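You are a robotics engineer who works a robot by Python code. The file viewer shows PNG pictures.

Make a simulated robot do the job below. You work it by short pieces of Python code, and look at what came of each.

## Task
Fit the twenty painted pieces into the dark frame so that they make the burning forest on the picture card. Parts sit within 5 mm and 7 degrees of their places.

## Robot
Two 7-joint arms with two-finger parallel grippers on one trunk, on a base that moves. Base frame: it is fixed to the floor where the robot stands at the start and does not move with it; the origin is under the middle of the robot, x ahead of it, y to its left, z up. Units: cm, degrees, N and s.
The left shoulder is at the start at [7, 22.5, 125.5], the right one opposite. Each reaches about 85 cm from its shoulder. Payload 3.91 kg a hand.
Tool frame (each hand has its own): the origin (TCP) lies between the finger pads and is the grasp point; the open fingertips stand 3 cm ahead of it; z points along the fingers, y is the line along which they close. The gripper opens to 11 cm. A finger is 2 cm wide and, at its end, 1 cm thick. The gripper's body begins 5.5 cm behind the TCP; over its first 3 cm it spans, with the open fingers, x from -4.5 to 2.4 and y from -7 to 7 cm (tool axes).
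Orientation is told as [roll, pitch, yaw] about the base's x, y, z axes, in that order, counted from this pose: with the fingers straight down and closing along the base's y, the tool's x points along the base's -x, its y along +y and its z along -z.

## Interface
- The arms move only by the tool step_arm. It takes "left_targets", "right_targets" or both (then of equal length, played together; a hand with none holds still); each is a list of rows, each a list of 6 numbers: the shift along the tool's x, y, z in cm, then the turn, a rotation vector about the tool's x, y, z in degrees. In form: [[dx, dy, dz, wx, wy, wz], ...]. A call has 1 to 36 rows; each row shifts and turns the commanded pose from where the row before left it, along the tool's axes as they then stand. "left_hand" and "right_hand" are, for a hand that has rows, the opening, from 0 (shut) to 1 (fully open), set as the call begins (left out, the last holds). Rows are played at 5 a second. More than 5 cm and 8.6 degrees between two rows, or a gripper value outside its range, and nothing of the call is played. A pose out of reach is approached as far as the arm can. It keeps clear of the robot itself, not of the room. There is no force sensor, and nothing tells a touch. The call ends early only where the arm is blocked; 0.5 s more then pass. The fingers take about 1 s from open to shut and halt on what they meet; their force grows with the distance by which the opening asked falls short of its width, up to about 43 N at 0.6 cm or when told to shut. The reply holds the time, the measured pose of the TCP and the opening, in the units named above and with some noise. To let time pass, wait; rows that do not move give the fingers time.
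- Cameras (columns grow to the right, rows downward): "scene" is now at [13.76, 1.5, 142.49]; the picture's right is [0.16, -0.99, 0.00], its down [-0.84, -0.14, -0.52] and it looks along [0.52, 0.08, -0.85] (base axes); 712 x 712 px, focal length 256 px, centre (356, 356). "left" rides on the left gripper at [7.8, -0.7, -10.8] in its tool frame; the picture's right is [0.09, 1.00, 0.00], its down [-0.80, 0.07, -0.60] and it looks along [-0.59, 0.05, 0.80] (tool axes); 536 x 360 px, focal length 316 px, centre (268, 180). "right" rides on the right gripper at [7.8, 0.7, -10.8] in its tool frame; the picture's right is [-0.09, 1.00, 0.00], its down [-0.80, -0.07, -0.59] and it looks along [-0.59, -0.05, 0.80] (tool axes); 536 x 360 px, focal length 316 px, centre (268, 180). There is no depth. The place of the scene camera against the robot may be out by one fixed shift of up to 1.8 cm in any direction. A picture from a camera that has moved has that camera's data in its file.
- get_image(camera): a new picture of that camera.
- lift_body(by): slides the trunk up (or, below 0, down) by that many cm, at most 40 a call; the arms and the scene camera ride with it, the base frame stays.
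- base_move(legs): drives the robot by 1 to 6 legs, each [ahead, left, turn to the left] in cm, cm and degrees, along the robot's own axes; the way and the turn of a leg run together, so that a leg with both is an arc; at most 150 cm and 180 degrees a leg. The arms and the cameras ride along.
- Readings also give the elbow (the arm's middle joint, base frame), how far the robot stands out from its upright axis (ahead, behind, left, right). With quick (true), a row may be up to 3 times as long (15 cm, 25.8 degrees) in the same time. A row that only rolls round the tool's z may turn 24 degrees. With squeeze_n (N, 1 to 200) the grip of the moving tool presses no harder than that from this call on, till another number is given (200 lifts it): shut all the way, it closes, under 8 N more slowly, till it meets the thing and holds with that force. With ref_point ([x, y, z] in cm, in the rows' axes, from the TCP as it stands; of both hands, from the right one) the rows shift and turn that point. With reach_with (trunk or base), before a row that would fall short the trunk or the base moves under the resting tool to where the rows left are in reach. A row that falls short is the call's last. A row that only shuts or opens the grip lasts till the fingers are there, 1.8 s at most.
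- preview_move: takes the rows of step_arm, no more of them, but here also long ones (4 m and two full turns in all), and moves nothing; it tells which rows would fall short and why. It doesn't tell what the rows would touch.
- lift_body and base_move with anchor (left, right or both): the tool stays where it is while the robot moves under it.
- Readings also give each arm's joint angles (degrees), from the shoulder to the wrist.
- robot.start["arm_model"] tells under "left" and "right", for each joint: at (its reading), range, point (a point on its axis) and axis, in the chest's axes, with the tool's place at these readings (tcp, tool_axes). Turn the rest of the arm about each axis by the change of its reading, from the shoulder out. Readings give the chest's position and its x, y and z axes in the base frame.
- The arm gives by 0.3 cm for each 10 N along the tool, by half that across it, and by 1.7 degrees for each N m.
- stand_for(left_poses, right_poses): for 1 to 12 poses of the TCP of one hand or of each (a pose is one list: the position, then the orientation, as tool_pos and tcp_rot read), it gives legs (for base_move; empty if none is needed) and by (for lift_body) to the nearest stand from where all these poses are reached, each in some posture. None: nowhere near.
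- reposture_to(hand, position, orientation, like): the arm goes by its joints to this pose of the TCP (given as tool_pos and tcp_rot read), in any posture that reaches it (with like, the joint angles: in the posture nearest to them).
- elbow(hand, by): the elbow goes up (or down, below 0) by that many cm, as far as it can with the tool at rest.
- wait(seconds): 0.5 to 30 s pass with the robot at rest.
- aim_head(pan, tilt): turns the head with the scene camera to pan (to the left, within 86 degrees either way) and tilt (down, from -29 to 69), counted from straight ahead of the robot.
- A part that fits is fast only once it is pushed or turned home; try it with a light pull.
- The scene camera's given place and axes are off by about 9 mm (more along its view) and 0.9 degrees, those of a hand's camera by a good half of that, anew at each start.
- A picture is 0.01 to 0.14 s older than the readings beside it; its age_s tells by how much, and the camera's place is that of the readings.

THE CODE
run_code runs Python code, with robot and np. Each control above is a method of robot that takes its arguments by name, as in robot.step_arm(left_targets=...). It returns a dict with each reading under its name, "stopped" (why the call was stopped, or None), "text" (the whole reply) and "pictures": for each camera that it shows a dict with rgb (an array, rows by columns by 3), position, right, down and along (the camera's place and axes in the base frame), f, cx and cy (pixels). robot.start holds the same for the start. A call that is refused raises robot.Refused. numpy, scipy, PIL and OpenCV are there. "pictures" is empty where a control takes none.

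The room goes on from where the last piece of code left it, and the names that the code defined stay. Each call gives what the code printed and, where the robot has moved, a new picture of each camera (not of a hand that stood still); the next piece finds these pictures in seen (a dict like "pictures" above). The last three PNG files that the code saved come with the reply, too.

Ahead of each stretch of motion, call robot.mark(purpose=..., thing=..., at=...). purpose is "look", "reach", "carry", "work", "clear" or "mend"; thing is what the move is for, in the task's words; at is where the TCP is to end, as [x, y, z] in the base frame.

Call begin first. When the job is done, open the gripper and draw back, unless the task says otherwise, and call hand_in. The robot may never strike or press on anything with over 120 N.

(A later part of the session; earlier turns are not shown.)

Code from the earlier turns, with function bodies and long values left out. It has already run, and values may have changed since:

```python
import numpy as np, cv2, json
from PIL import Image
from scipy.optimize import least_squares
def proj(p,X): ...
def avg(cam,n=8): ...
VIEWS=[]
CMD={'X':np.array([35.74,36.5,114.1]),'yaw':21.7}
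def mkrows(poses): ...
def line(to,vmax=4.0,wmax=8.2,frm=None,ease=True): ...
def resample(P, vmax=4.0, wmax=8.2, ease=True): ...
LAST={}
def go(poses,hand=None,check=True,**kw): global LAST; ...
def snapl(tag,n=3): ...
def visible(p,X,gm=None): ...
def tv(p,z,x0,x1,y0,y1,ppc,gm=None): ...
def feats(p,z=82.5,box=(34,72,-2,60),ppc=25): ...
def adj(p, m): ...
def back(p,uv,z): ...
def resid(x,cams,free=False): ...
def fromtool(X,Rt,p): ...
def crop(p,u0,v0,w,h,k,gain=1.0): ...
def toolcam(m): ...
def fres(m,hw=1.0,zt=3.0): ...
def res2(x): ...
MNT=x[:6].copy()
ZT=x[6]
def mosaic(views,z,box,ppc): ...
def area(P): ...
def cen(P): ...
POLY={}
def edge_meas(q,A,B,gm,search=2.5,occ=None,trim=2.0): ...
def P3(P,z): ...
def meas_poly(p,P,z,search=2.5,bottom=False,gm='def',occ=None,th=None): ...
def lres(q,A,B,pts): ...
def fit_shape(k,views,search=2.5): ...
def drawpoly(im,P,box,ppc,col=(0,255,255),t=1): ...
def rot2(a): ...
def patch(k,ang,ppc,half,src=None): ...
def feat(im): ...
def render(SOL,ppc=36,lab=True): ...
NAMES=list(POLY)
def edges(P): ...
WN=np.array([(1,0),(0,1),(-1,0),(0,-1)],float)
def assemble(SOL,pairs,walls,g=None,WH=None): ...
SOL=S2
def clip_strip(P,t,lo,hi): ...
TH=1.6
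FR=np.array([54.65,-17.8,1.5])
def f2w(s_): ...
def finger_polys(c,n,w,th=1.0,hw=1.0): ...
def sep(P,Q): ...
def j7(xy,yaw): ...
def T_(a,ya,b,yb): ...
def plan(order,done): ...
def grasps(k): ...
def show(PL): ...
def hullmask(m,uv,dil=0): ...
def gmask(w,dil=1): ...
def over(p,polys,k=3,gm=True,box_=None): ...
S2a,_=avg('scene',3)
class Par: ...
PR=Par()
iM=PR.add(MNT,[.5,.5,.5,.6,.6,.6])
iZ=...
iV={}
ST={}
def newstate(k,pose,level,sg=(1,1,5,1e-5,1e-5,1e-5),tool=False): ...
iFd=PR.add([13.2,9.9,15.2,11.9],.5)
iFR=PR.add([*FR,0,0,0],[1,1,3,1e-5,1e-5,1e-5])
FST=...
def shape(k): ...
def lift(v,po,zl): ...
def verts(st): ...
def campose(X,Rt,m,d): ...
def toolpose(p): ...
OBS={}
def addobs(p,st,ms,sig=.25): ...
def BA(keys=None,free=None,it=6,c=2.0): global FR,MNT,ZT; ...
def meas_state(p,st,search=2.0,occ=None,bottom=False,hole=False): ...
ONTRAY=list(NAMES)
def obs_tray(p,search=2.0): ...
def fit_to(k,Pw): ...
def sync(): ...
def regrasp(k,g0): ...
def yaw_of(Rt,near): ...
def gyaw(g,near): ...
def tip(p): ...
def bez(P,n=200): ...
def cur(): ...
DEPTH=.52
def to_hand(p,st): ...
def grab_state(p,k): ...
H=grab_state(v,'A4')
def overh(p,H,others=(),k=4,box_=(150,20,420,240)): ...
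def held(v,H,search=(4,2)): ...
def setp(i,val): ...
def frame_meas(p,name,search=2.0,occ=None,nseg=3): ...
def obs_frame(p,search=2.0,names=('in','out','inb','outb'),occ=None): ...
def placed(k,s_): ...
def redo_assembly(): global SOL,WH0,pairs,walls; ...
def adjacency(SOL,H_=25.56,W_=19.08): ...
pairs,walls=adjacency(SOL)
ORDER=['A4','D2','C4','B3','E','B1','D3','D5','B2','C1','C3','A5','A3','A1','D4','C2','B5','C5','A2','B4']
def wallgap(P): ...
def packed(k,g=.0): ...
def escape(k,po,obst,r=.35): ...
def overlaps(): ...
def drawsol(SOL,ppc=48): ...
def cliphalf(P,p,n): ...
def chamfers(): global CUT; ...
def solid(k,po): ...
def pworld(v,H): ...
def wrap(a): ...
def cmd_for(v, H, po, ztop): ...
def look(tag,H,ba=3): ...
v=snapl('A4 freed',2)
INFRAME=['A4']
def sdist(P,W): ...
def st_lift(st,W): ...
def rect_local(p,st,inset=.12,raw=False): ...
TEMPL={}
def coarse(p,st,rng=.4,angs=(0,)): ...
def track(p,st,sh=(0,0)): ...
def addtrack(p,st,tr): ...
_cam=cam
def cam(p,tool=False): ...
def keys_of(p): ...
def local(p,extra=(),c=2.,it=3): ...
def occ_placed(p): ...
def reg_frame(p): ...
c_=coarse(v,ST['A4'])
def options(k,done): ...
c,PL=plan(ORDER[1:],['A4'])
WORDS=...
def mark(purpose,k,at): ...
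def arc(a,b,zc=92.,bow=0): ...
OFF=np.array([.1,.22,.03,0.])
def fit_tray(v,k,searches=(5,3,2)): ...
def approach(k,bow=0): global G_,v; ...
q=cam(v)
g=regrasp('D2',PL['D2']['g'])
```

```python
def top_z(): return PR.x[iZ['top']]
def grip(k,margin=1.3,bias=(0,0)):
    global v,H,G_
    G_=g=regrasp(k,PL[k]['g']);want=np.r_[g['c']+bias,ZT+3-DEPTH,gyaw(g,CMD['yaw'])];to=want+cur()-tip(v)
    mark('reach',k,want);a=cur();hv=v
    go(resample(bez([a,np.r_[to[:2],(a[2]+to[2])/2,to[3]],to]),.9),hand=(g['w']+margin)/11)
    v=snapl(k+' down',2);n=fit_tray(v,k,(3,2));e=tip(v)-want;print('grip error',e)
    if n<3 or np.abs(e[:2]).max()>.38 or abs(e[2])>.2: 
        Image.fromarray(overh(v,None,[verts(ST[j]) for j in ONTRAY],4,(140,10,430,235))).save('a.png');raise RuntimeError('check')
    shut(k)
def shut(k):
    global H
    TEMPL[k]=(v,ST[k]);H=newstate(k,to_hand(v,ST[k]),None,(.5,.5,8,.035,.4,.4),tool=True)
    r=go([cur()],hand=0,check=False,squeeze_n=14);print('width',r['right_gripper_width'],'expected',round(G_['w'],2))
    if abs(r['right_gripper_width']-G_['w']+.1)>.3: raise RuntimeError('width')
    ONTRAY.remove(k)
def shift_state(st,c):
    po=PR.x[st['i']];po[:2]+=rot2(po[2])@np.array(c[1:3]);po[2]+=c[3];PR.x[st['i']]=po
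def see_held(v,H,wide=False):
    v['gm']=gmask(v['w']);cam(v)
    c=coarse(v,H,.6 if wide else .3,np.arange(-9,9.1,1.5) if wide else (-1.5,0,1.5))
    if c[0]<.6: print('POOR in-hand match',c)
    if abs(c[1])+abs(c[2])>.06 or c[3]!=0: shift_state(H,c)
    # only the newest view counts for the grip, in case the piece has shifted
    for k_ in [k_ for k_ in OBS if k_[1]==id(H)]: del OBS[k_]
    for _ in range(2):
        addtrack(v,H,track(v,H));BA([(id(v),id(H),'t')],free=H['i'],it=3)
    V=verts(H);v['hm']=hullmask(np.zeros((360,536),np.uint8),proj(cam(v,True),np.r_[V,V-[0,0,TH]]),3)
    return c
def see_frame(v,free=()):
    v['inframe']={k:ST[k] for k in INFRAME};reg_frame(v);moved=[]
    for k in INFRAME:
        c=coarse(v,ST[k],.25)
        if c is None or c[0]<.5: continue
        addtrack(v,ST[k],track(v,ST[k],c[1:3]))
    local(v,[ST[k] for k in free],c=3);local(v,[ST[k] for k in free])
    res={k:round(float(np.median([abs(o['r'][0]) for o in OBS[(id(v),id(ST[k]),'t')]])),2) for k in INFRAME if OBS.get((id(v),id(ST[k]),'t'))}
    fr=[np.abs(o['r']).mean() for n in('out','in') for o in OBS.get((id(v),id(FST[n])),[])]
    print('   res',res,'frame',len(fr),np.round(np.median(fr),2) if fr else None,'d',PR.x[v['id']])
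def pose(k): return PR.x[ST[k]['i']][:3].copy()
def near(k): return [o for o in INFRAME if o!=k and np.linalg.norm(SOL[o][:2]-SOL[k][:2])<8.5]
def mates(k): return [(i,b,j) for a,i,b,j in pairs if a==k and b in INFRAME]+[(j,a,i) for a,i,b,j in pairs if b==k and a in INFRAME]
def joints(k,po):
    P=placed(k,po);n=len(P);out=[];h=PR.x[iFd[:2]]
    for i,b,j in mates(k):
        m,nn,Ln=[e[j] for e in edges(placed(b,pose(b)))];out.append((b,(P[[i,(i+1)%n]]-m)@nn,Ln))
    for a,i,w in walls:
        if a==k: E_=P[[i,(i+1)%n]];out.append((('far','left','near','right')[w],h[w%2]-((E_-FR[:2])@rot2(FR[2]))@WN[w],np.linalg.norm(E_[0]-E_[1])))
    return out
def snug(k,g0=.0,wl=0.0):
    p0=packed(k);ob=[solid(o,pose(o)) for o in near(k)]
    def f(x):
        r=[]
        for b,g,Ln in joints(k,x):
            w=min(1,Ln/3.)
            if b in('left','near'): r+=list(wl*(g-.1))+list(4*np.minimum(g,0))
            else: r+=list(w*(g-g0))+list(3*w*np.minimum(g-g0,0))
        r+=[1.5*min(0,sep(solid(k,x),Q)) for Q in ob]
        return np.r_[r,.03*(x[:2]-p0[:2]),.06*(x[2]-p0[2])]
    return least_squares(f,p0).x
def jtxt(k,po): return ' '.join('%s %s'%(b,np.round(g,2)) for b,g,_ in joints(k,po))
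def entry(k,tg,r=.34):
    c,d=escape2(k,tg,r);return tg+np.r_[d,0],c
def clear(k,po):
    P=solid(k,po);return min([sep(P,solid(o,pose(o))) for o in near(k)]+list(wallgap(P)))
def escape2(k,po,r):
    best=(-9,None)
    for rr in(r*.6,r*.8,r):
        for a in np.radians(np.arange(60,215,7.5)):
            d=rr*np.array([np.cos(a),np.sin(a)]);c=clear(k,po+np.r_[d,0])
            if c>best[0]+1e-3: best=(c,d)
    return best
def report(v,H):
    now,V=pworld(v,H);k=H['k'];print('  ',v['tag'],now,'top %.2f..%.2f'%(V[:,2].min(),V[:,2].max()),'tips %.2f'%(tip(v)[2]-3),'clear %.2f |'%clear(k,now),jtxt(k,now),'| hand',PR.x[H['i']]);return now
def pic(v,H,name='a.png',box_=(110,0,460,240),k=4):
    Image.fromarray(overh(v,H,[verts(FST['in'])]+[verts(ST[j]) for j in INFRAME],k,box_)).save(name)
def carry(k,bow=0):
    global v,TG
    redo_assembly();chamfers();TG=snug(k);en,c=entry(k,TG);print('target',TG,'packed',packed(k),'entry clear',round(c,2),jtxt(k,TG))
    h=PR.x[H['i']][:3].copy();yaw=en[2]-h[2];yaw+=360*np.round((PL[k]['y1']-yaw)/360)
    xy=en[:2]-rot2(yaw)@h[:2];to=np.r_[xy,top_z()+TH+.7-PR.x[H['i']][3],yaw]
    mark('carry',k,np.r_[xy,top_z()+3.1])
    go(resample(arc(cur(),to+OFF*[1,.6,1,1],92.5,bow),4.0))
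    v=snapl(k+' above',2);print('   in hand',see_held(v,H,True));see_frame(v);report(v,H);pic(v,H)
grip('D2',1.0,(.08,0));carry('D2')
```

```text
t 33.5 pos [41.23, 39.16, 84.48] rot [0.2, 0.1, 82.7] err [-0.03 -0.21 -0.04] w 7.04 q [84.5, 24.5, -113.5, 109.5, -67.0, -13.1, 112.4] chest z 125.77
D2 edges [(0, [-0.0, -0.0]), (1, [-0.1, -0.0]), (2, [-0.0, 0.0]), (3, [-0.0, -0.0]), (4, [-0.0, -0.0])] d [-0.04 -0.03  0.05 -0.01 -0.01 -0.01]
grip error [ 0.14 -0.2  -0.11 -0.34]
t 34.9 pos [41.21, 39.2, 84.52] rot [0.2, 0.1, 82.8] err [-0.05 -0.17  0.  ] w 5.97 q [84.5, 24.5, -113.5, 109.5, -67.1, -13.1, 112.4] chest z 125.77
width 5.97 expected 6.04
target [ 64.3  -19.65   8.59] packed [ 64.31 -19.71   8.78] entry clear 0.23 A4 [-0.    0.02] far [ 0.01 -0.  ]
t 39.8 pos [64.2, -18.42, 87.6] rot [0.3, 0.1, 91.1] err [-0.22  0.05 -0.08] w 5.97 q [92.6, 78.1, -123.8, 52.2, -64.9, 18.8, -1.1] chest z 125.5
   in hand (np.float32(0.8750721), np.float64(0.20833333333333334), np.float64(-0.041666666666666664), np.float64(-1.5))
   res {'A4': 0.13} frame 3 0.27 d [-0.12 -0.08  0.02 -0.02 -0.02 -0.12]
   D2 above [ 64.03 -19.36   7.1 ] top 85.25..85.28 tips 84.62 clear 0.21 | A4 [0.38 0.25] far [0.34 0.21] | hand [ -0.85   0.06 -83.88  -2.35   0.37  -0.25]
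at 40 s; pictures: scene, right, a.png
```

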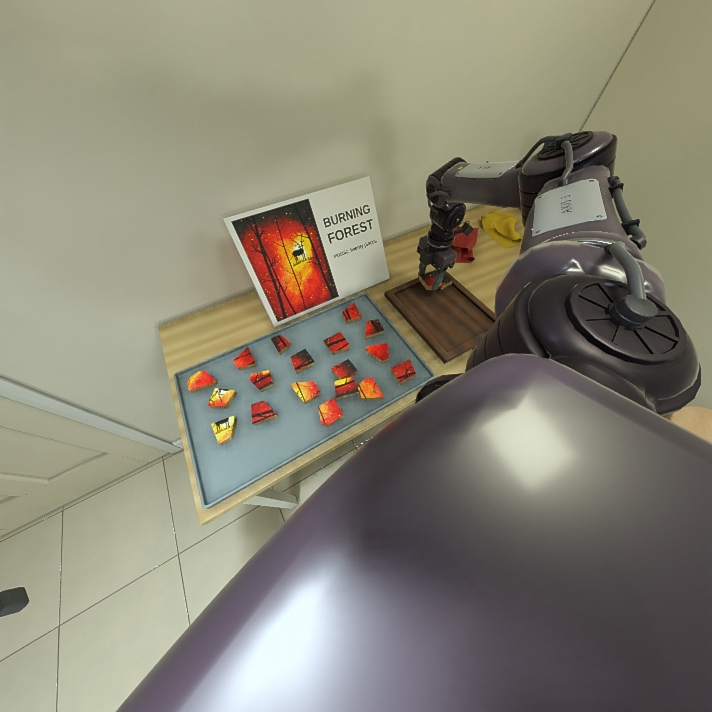

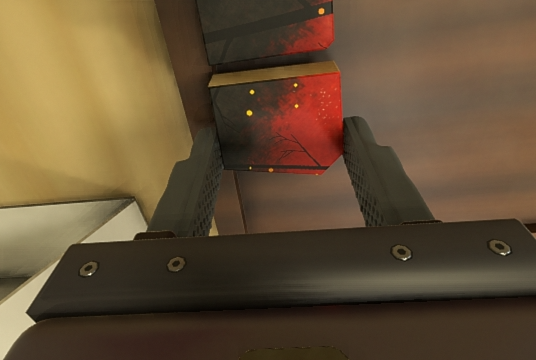

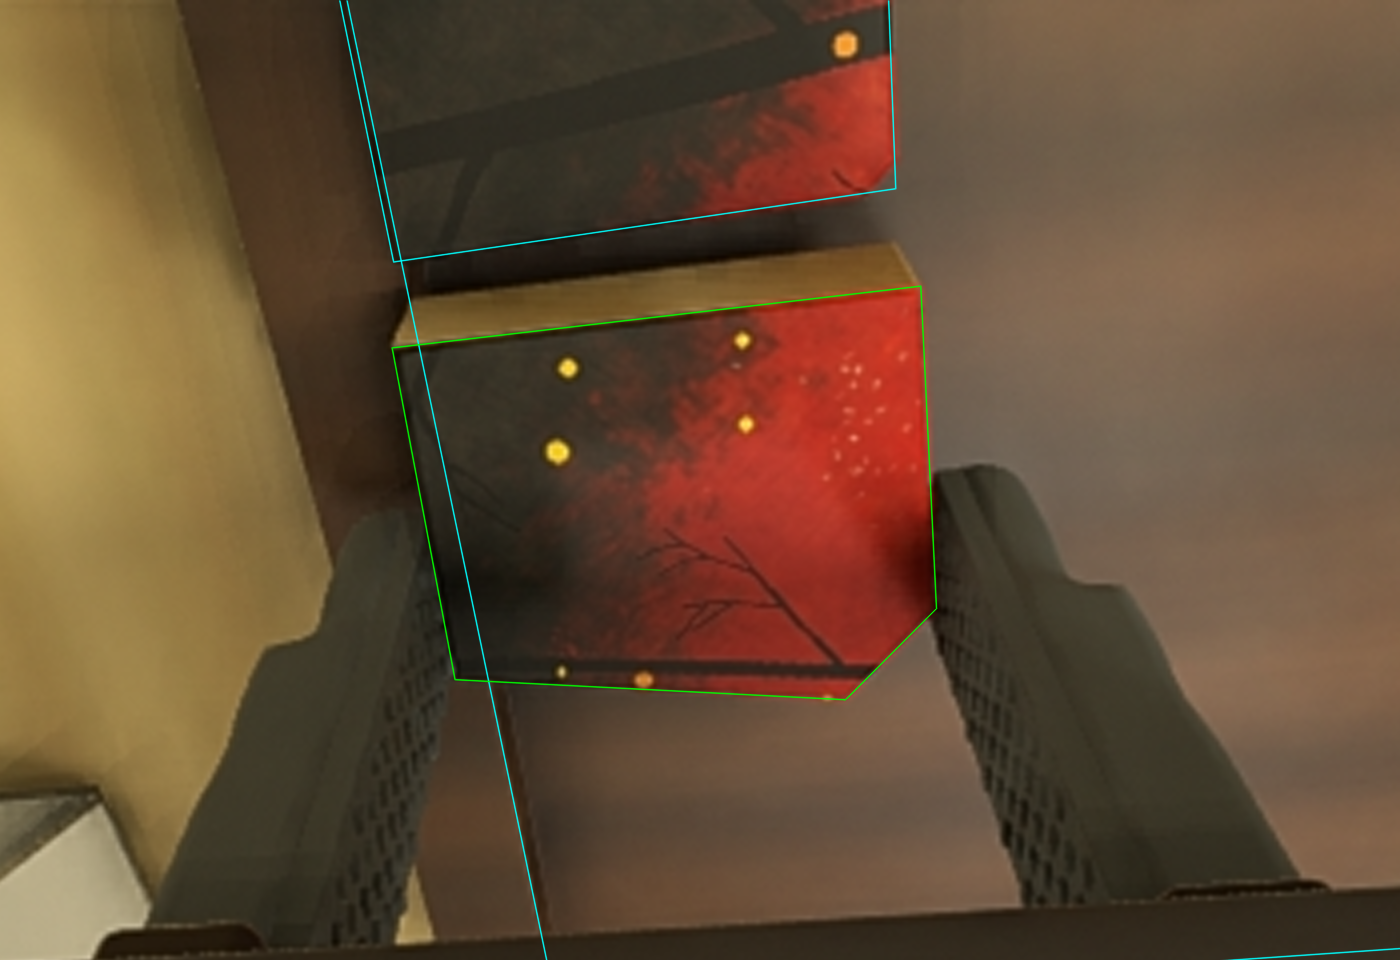

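```python
def rel_height(v,H,po):
    k=H['k'];now,V=pworld(v,H);X,Rt=toolpose(v);R_=rot2(wrap(po[2]-now[2]))
    c=po[:2]+R_@(X[:2]-now[:2]);n=R_@Rt[:2,1];depth=V[:,2].mean()-(tip(v)[2]-3)
    d=min([sep(F_,solid(o,pose(o))) for F_ in finger_polys(c,n/np.linalg.norm(n),v['w']+.1,1.55) for o in near(k)]+[9])
    return max(top_z()+.14,(top_z()+.16 if d<.12 else PR.x[iZ['rim']]+.15)+depth)
def relook(tag,free=()):
    global v
    v=snapl(H['k']+' '+tag,2);see_held(v,H);see_frame(v,free);return report(v,H)
def lower(k,r=.34):
    global TG,ZREL
    BA(it=2);TG=snug(k);en,c=entry(k,TG,r);ZREL=rel_height(v,H,TG);to=cmd_for(v,H,en,ZREL);a=cur();print('lower by',to-a,'entry clear',round(c,2))
    mark('carry',k,to)
    go([np.r_[to[:2],a[2]-.25,to[3]]]+list(line(to,.75,frm=np.r_[to[:2],a[2]-.25,to[3]])))
    return relook('low')
def slide(k,over=.05,z=None):
    global TG
    TG=snug(k);now=pworld(v,H)[0];d=TG[:2]-now[:2];tg=TG+np.r_[over*np.sign(d)*(np.abs(d)>.04),0]
    to=cmd_for(v,H,tg,ZREL if z is None else z);print('slide by',to-cur())
    mark('work',k,to);go(line(to,.22));return relook('slid',near(k))
print(BA(it=3),FR,PR.x[iFd]*2,{n:round(PR.x[i],2) for n,i in iZ.items()},PR.x[v['id']],MNT,pose('A4'));report(v,H)
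lower('D2');pic(v,H)
```

```text
(np.float64(0.0827021741484093), np.float64(0.29871074691307786), 877) [ 54.32 -17.7    1.81] [25.99 19.52 29.86 23.49] {'tray': np.float64(82.16), 'trayb': np.float64(80.56), 'top': np.float64(83.01), 'floor': np.float64(81.26), 'rim': np.float64(82.23), 'table': np.float64(80.39)} [-0.08 -0.06 -0.01 -0.03  0.05 -0.07] [-0.58 -0.11 -0.09 -0.36 -0.21 -0.2 ] [ 64.58 -24.64  86.15]
   D2 above [ 64.06 -19.34   7.15] top 85.22..85.25 tips 84.59 clear 0.19 | A4 [0.39 0.26] far [0.32 0.19] | hand [ -0.86   0.06 -83.88  -2.35   0.37  -0.24]
lower by [-0.01 -0.06 -2.09  1.45] entry clear 0.23
t 41.1 pos [64.37, -18.68, 85.48] rot [0.5, 0.2, 92.6] err [-0.04 -0.15 -0.11] w 5.97 q [87.7, 75.8, -124.2, 49.7, -60.6, 22.0, -0.9] chest z 125.5
   res {'A4': 0.15} frame 4 0.15 d [-0.15 -0.04  0.04  0.01 -0.04 -0.22]
   D2 low [ 64.18 -19.59   8.51] top 83.15..83.19 tips 82.52 clear 0.07 | A4 [0.07 0.08] far [0.15 0.12] | hand [ -0.85   0.06 -83.86  -2.35   0.39  -0.22]
at 41 s; pictures: scene, right, a.png
```

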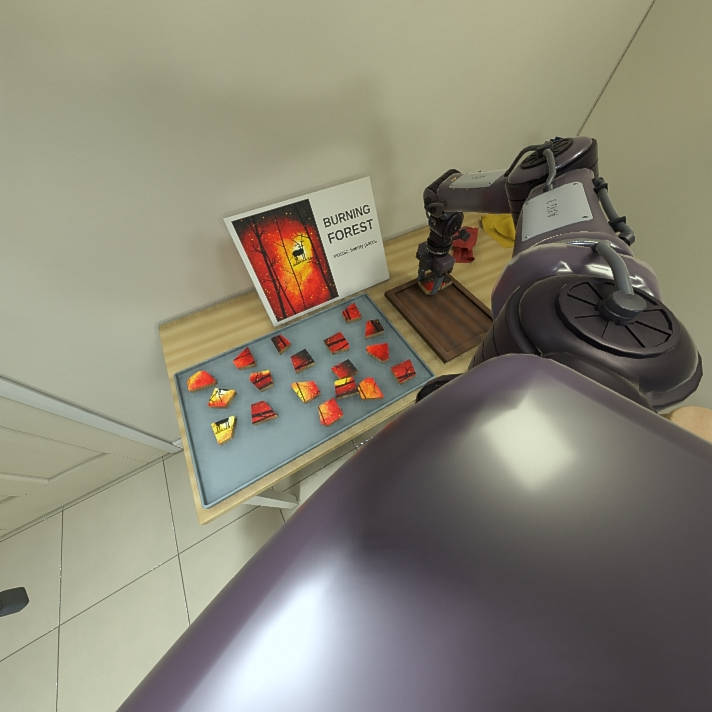

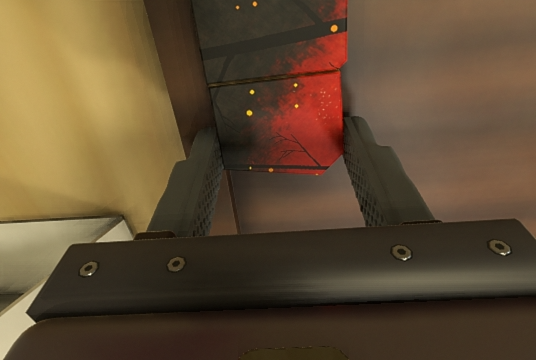

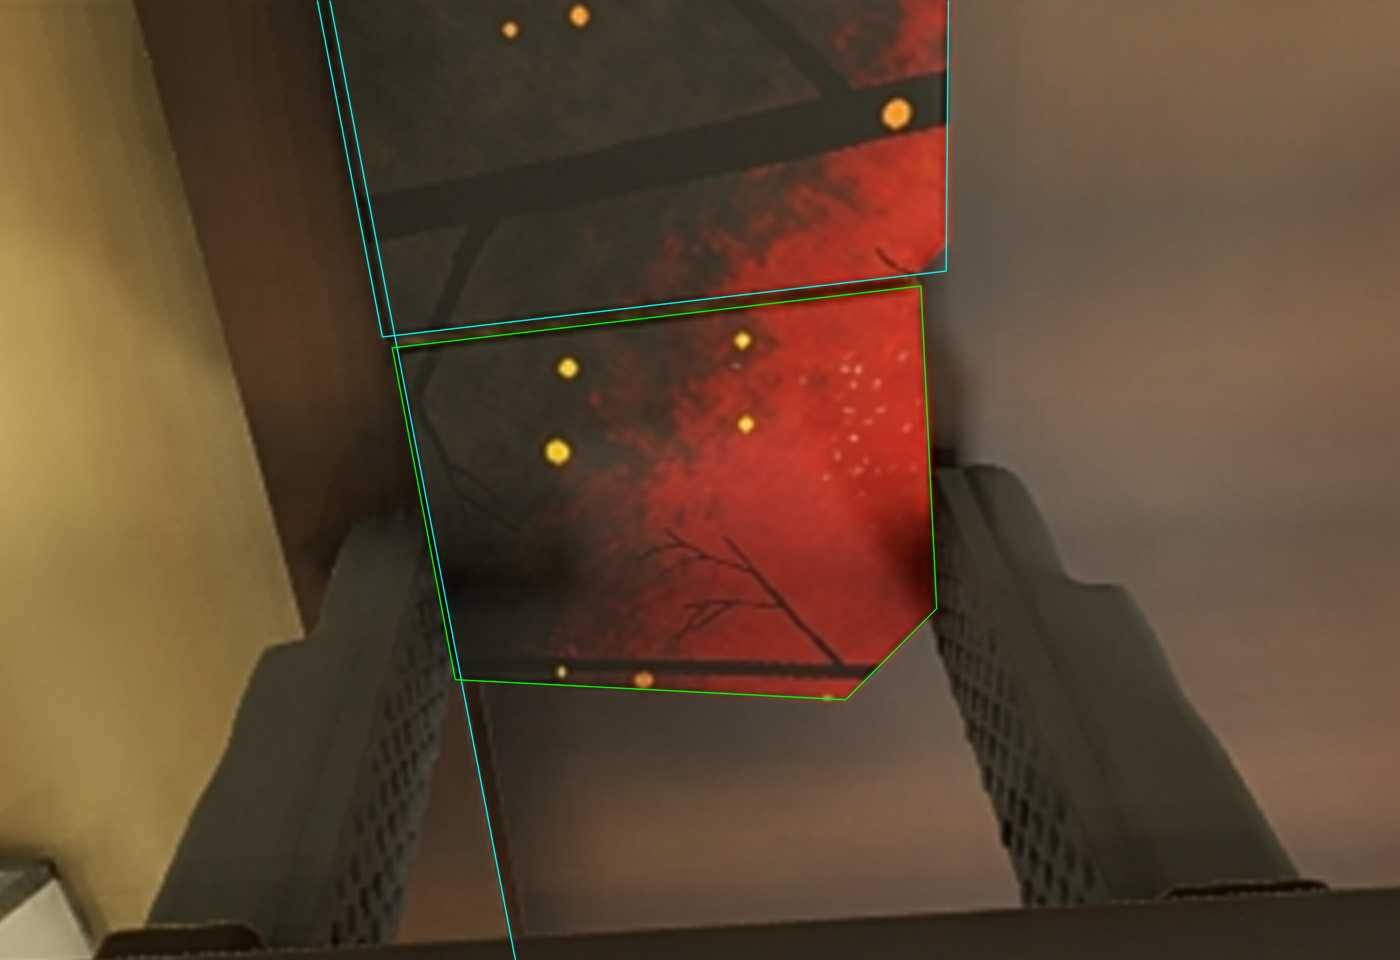

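```python
slide('D2');pic(v,H);print(pose('A4'))
```

```text
slide by [ 0.18 -0.11 -0.02  0.08]
t 41.5 pos [64.52, -18.78, 85.52] rot [0.4, 0.1, 92.7] err [-0.07 -0.14 -0.05] w 5.97 q [87.4, 75.4, -124.2, 48.9, -60.4, 22.6, -1.0] chest z 125.5
   res {'A4': 0.06} frame 1 0.14 d [-0.   -0.   -0.01  0.    0.01  0.01]
   D2 slid [ 64.48 -19.64   8.85] top 83.14..83.18 tips 82.51 clear -0.17 | A4 [-0.01  0.03] far [-0.17 -0.16] | hand [ -0.85   0.06 -83.86  -2.35   0.4   -0.22]
[ 64.83 -24.63  86.27]
at 41 s; pictures: scene, a.png
```

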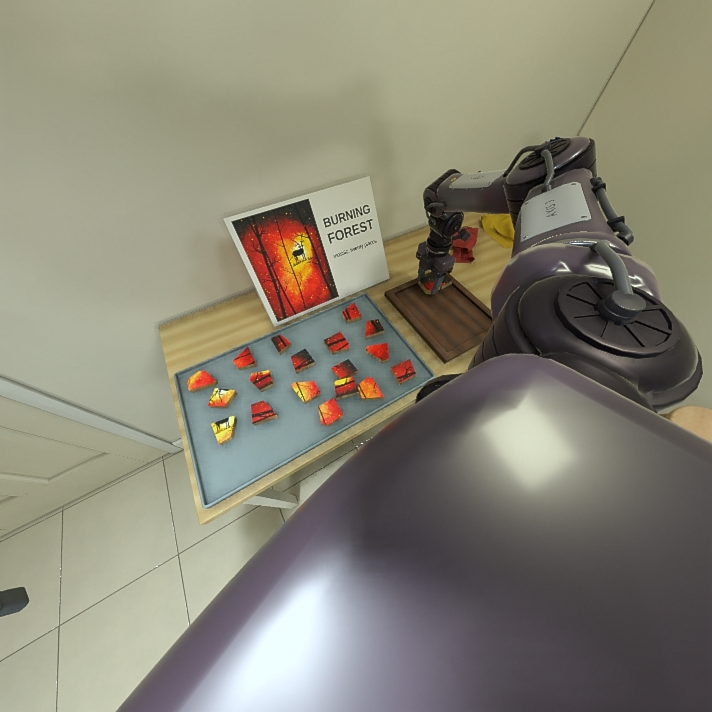

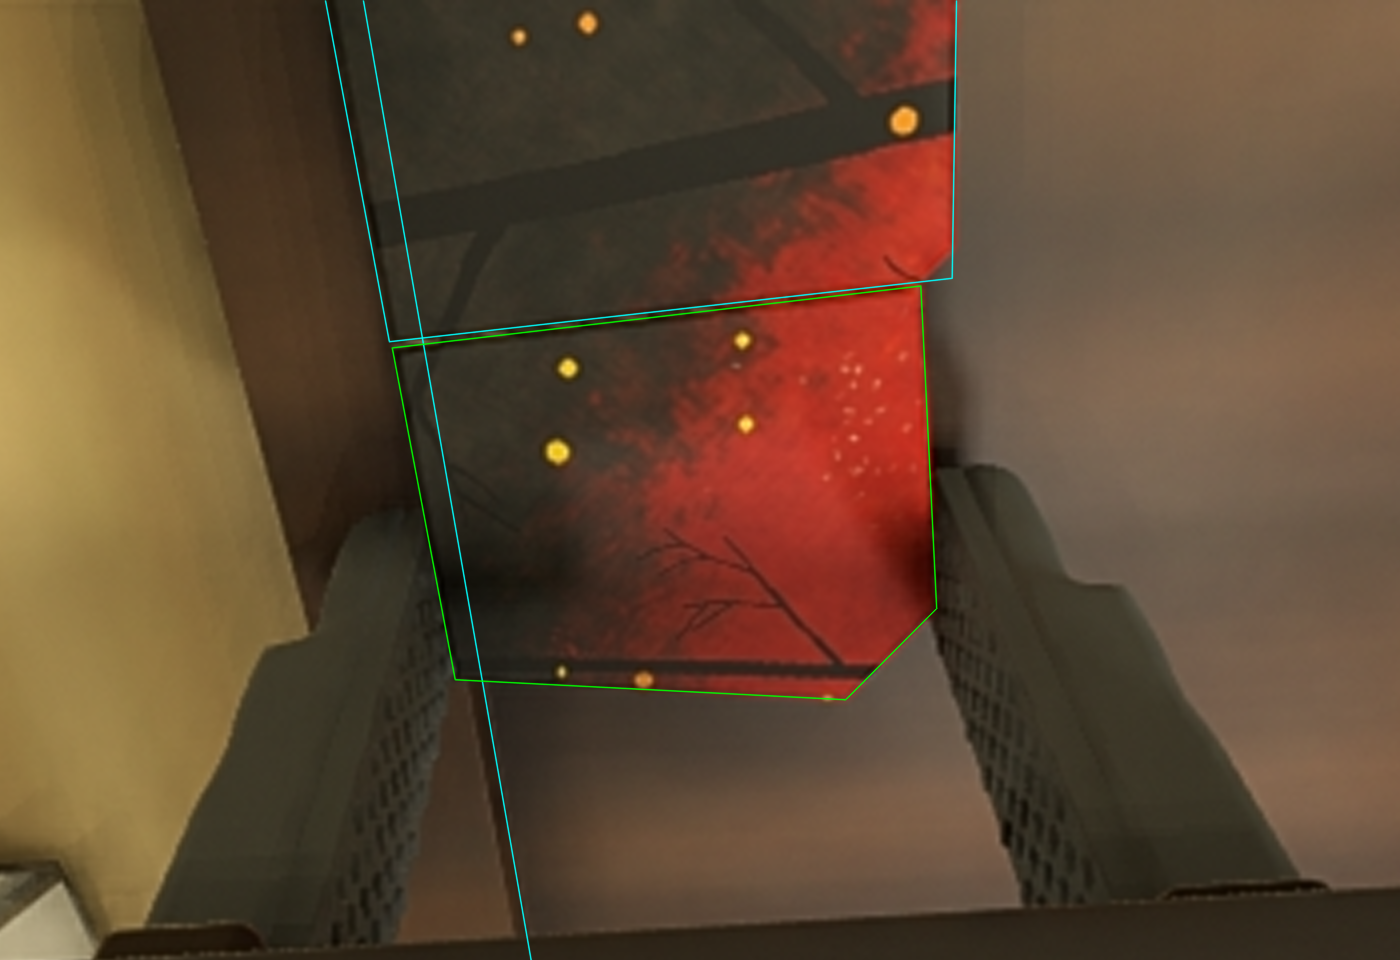

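```python
PR.x[ST['A4']['i'][:3]]=[64.58,-24.64,86.15]
for k_ in keys_of(v):
    if k_[1]!=id(H): del OBS[k_]
PR.x[v['id']]=0
setp(iZ['top'],83.0)
PR.sg[np.r_[iM,iFd,iFR,list(iZ.values())]]=1e-6
DPREV=np.array([-.14,-.04,.03,0,0,-.1]);FSG=np.array([.08,.08,.05,.12,.12,.16])
def see_frame(v,free=(),loose=.06,keep=.8):
    global DPREV
    cam(v);v['inframe']={k:ST[k] for k in INFRAME}
    setp(v['id'],DPREV*keep);PR.sg[v['id']]=FSG;tr={}
    for k in INFRAME:
        if visible(cam(v),verts(ST[k]).mean(0)+np.array([[0,0,0],[1.5,0,0],[-1.5,0,0],[0,1.5,0],[0,-1.5,0]]),v['gm']).sum()==0: continue
        c=coarse(v,ST[k],.35)
        if c is None or c[0]<.5: continue
        t=track(v,ST[k],c[1:3])
        if len(t)>=5: tr[k]=t
    for k,t in tr.items():
        ST[k]=newstate(k,pose(k),'top',(loose,loose,loose*12,1e-5,1e-5,1e-5) if k in free else (.015,.015,.2,1e-5,1e-5,1e-5));addtrack(v,ST[k],t)
    v['inframe']={k:ST[k] for k in INFRAME};fs=[ST[k] for k in tr]
    local(v,fs,c=6)
    obs_frame(v,3.5,('out',));local(v,fs,c=5);obs_frame(v,2,('out','outb'));local(v,fs)
    obs_frame(v,1.75,('out','outb','in'),occ_placed(v));local(v,fs)
    res={k:(len(tr[k]),round(float(np.median([abs(o['r'][0]) for o in OBS[(id(v),id(ST[k]),'t')]])),2)) for k in tr}
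    mv={k:(PR.x-PR.x0)[ST[k]['i'][:3]].round(2).tolist() for k in tr if np.abs((PR.x-PR.x0)[ST[k]['i'][:3]]*[1,1,.05]).max()>.025}
    fr=[np.abs(o['r']).mean() for n in('out','in') for o in OBS.get((id(v),id(FST[n])),[])]
    DPREV=PR.x[v['id']].copy()
    print('   seen',res,'moved',mv,'frame',np.round(fr,1),'d',DPREV)
def BAtray(it=2,c=2.):
    sts={id(st):st for p in VIEWS for st in p.get('tray',{}).values()}
    ks=[k_ for k_ in OBS if k_[1] in sts and OBS[k_]]
    fr=np.unique(np.concatenate([iV[k].ravel() for k in ONTRAY]+[ST[k]['i'] for k in ONTRAY]+[v['id']]))
    return BA(ks,free=fr,it=it,c=c)
def fit_tray(v,k,searches=(5,3,2)):
    v['gm']=gmask(v['w']);cam(v)
    for se in searches:
        obs_tray(v,se);BAtray(2,2 if se<=3 else 5)
    sync();ob=OBS[(id(v),id(ST[k]))]
    print(k,'edges',len(ob),'of',len(iV[k]),'worst',np.round(max([np.abs(o['r']).max() for o in ob]+[0]),2),'d',PR.x[v['id']]);return len(ob)
see_frame(v,['A4']);report(v,H);print(pose('A4'),jtxt('A4',pose('A4')));pic(v,H)
```

```text
seen {'A4': (25, 0.08)} moved {} frame [0.1 0.2 0.2 0. ] d [-0.22 -0.02 -0.01  0.02  0.04 -0.24]
   D2 slid [ 64.26 -19.66   8.61] top 83.13..83.18 tips 82.51 clear -0.01 | A4 [-0.01  0.02] far [0.06 0.05] | hand [ -0.85   0.06 -83.86  -2.35   0.4   -0.22]
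[ 64.59 -24.65  86.03] right [0.04 0.02] far [0.06 0.02]
at 41 s; pictures: a.png
```

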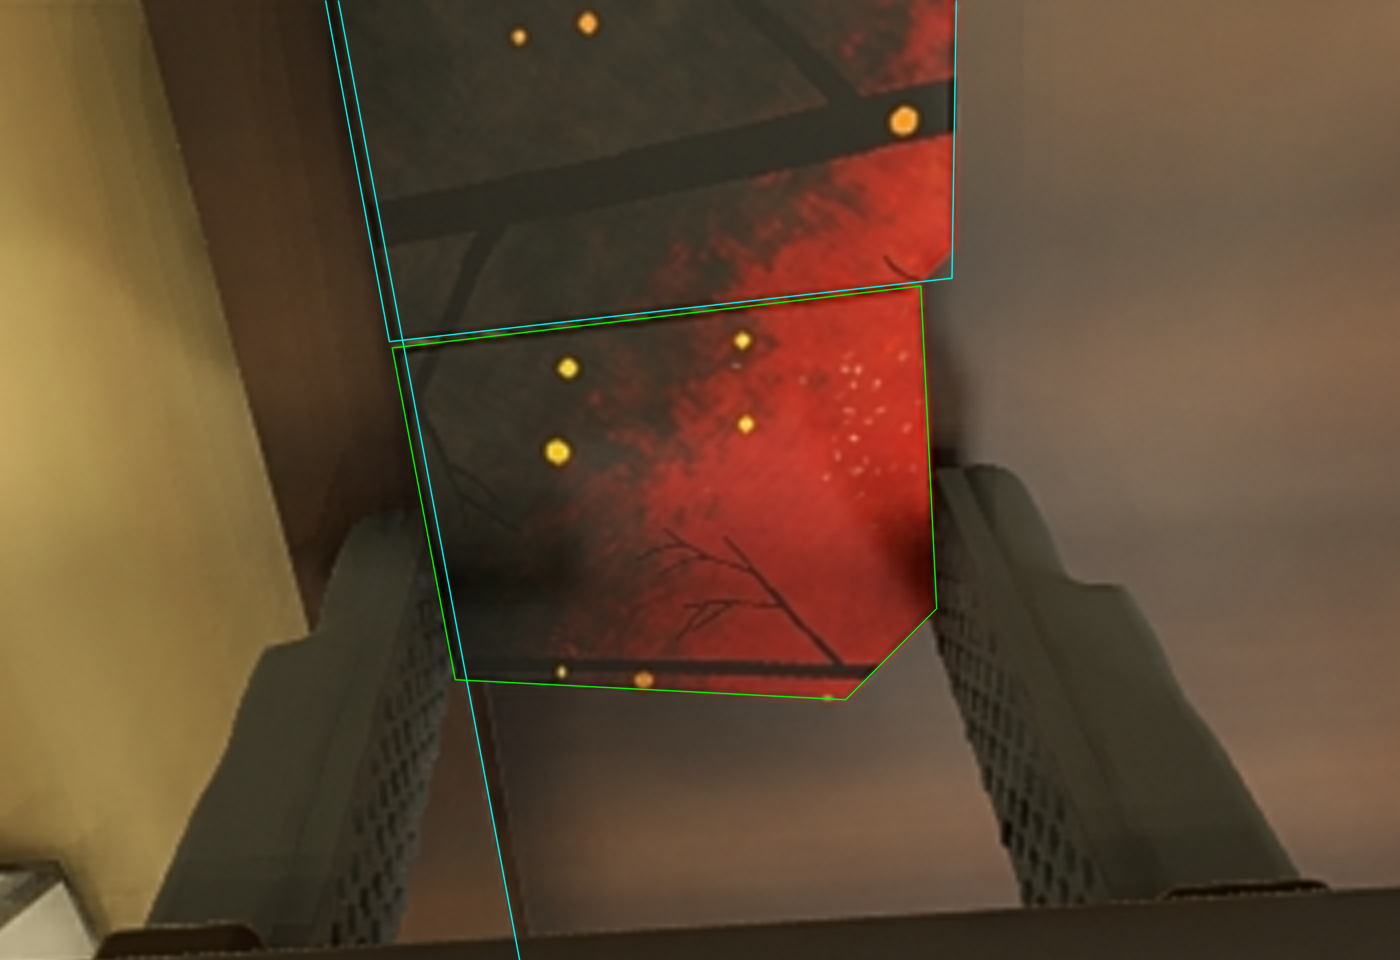

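```python
def release(k,dz=0.,extra=1.0):
    global v,H
    last=pworld(v,H)[0];to=cur()+[0,0,dz,0];mark('clear',k,to)
    go([to,to,to],hand=(v['w']+extra)/11,check=False)
    v=snapl(k+' freed',2);v['gm']=gmask(v['w']);H=None
    ST[k]=newstate(k,last,'top');INFRAME.append(k)
    cam(v);setp(v['id'],DPREV);c=coarse(v,ST[k],.5,(-3,-1.5,0,1.5,3));shift_state(ST[k],c)
    see_frame(v,[k]+near(k),.08)
    # is it flat?
    t=newstate(k,pose(k),'top',(.3,.3,3,.5,5,5));addtrack(v,t,track(v,ST[k]));BA([(id(v),id(t),'t')],free=t['i'],it=4);del OBS[(id(v),id(t),'t')]
    print('  ',k,'laid',pose(k),'shift on release',pose(k)-last,'dz,tilt',PR.x[t['i']][3:],'|',jtxt(k,pose(k)));pic(v,None)
release('D2')
def sshift(A,B,box_):
    u0,v0,u1,v1=box_;a=A['rgb'][v0:v1,u0:u1].astype(np.float32).mean(-1);b=B['rgb'][v0:v1,u0:u1].astype(np.float32).mean(-1)
    W=np.eye(2,3,dtype=np.float32);cv2.findTransformECC(a,b,W,cv2.MOTION_TRANSLATION,(3,100,1e-6),None,1);return W[:,2]
Sn,_=avg('scene',4)
print('frame corner',sshift(S2a,Sn,(380,284,402,304)),'near corner',sshift(S2a,Sn,(432,345,456,366)),'tray',sshift(S2a,Sn,(340,288,376,322)),sshift(S2a,Sn,(388,355,420,386)))
```

```text
t 42.6 pos [64.57, -18.78, 85.53] rot [0.2, -0.1, 92.7] err [-0.02 -0.14 -0.04] w 6.94 q [87.3, 75.2, -124.3, 48.7, -60.4, 22.8, -1.1] chest z 125.5
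   seen {'A4': (29, 0.14), 'D2': (59, 0.07)} moved {} frame [0.1 0.2 0.2 0.1] d [-0.22 -0.01 -0.04 -0.07  0.07 -0.2 ]
   D2 laid [ 64.21 -19.63   8.86] shift on release [-0.05  0.03  0.25] dz,tilt [0.03 0.28 0.06] | A4 [0.03 0.08] far [0.1  0.11]
frame corner [-0.23  0.31] near corner [-0.5   0.13] tray [-0.09  0.41] [-0.44  0.22]
at 43 s; pictures: scene, right, a.png
```

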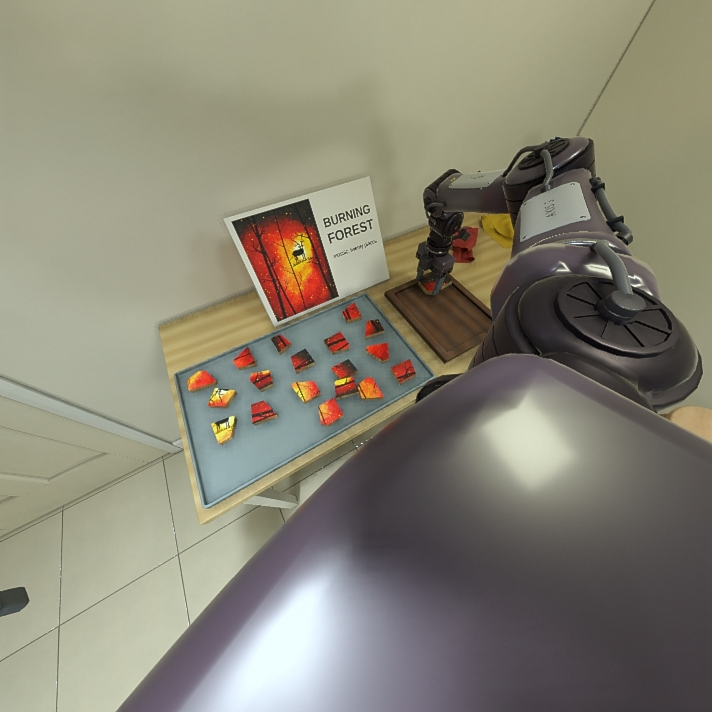

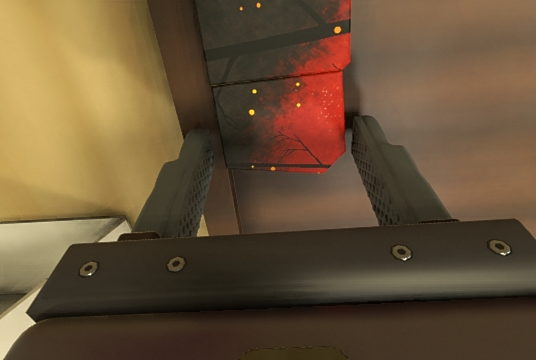

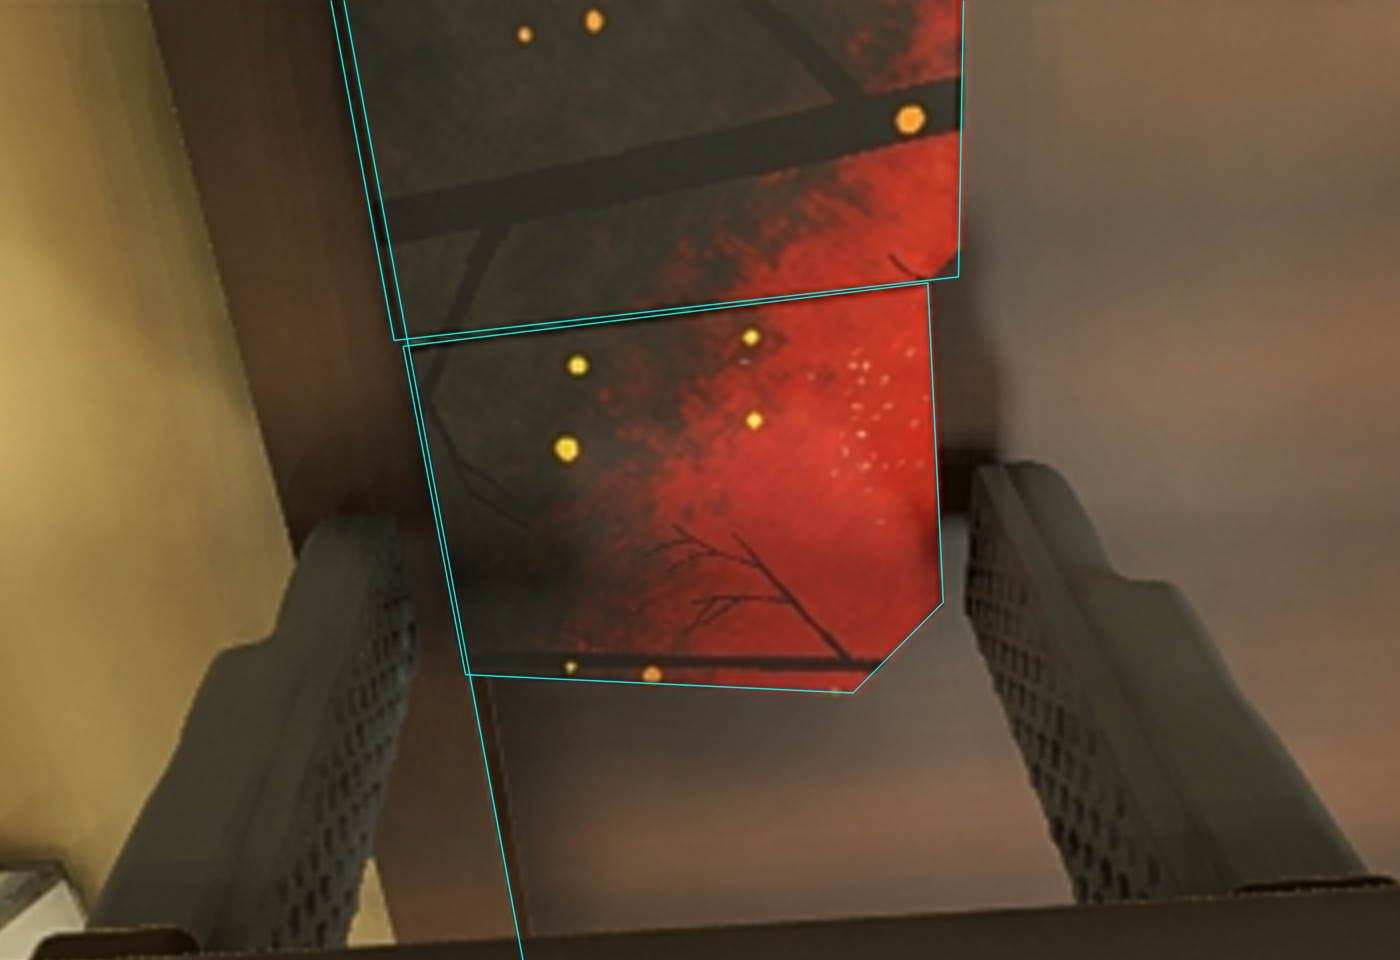

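```python
def resample(P,vmax=4.0,wmax=8.2,ease=True,soft=False):
    d=np.diff(P,axis=0);c=np.maximum(np.linalg.norm(d[:,:3],axis=1)/vmax,np.abs(d[:,3])/wmax)
    sN=np.r_[0,np.cumsum(c)];T=sN[-1]
    for n in range(1,80):
        w=np.ones(n)
        if ease and n>=3: w[0]=.55;w[-1]=.4
        if ease and n>=9: w[:2]=[.4,.8];w[-5:]=[.85,.6,.35,.15,.04]
        elif ease and n>=6: w[-2]=.8
        if w.sum()>=T: break
    t=np.cumsum(w)/w.sum()*T
    return np.stack([np.interp(t,sN,P[:,k]) for k in range(4)],1)
OFF=np.array([.08,.2,.03,0.])
approach('C4')
```

```text
t 46.7 pos [51.33, 18.59, 87.09] rot [0.1, 0.1, 13.3] err [ 0.07 -0.34 -0.1 ] w 6.94 q [88.6, 67.9, -113.4, 115.6, -67.5, -11.0, 144.2] chest z 125.69
C4 edges 4 of 4 worst 1.06 d [-0.13  0.04  0.01 -0.07 -0.01 -0.08]
at 47 s; pictures: scene, right, a.png
```

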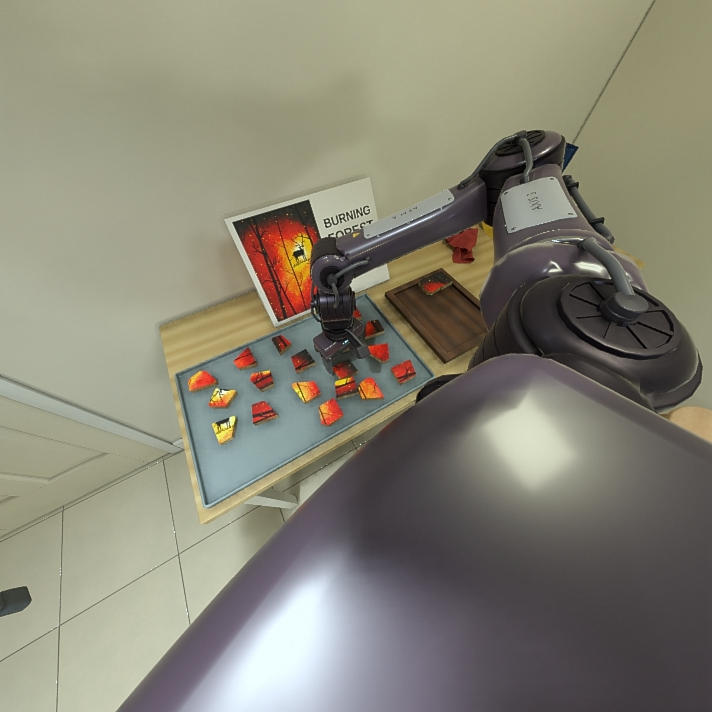

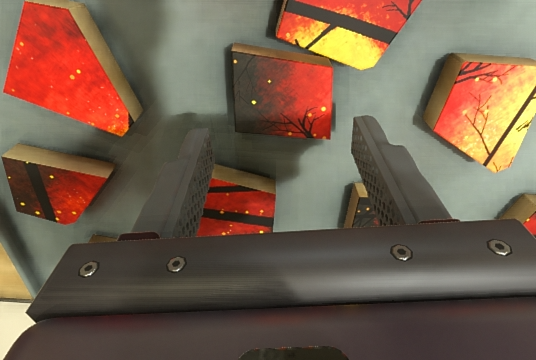

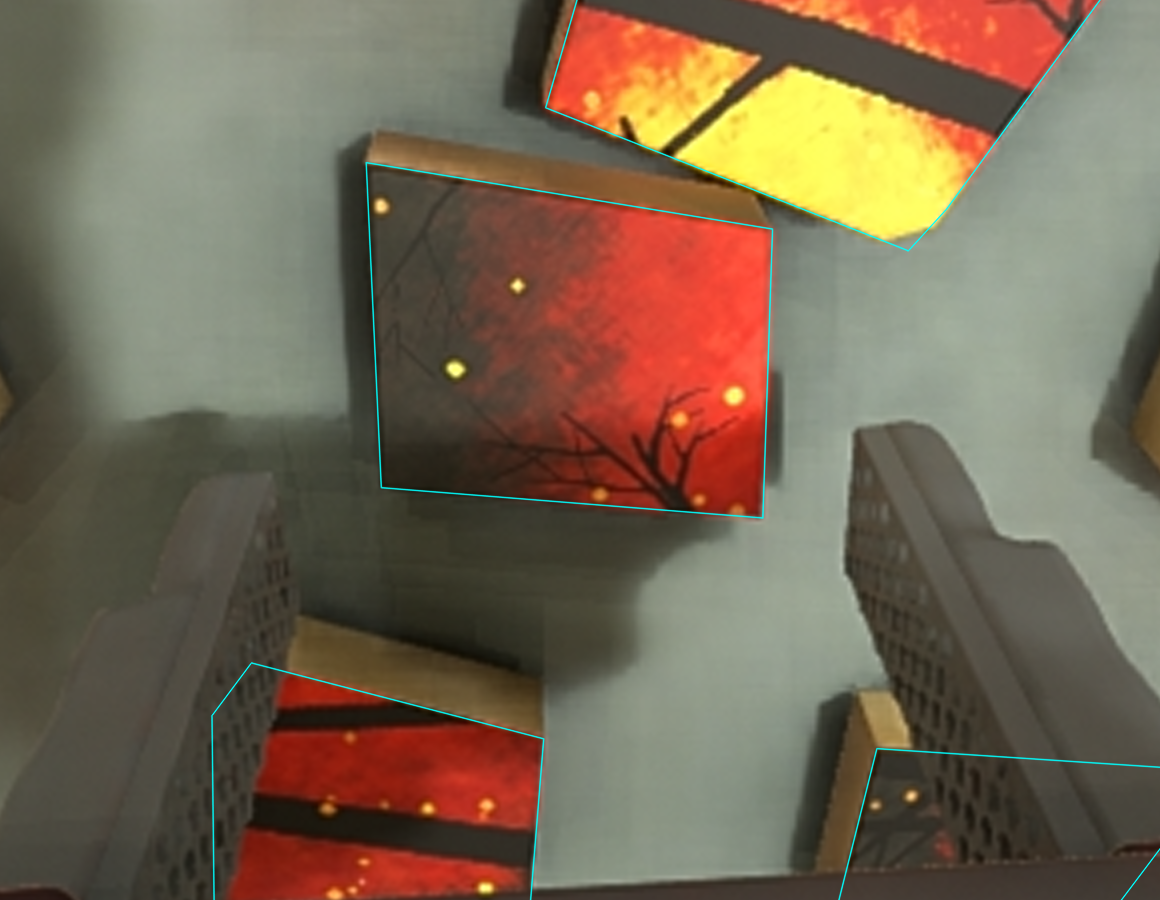

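```python
grip('C4');carry('C4')
```

```text
t 47.9 pos [51.1, 18.55, 84.54] rot [0.0, 0.2, 13.3] err [-0.14 -0.47 -0.19] w 6.65 q [85.2, 66.2, -114.3, 113.1, -63.9, -12.7, 142.9] chest z 125.69
C4 edges 4 of 4 worst 0.46 d [-0.05  0.15  0.1   0.01 -0.07 -0.1 ]
grip error [-0.13 -0.03  0.   -0.08]
t 49.7 pos [51.12, 18.6, 84.59] rot [-0.3, -0.1, 13.2] err [-0.12 -0.42 -0.14] w 5.23 q [85.2, 66.0, -114.2, 113.1, -64.1, -12.9, 143.1] chest z 125.69
width 5.23 expected 5.33
target [ 64.67 -15.21  85.14] packed [ 64.68 -15.31  85.27] entry clear 0.21 D2 [-0.    0.02] far [ 0.02 -0.  ]
t 53.7 pos [64.15, -13.93, 87.69] rot [0.3, -0.1, 98.1] err [-0.3  -0.24 -0.13] w 5.23 q [87.6, 80.6, -112.7, 61.7, -67.5, 11.3, -3.0] chest z 125.64
   in hand (np.float32(0.88250023), np.float64(-0.041666666666666664), np.float64(-0.041666666666666664), np.float64(0.0))
   seen {'D2': (27, 0.1)} moved {} frame [0.3 0.1 0.1 0.  0.1 0.1] d [-0.03  0.   -0.04  0.02 -0.07  0.16]
   C4 above [ 64.2  -15.11  85.6 ] top 85.12..85.16 tips 84.65 clear 0.04 | D2 [0.03 0.09] far [0.47 0.48] | hand [ -1.18   0.08 -12.66  -2.51   0.06   0.05]
at 54 s; pictures: scene, right, a.png
```

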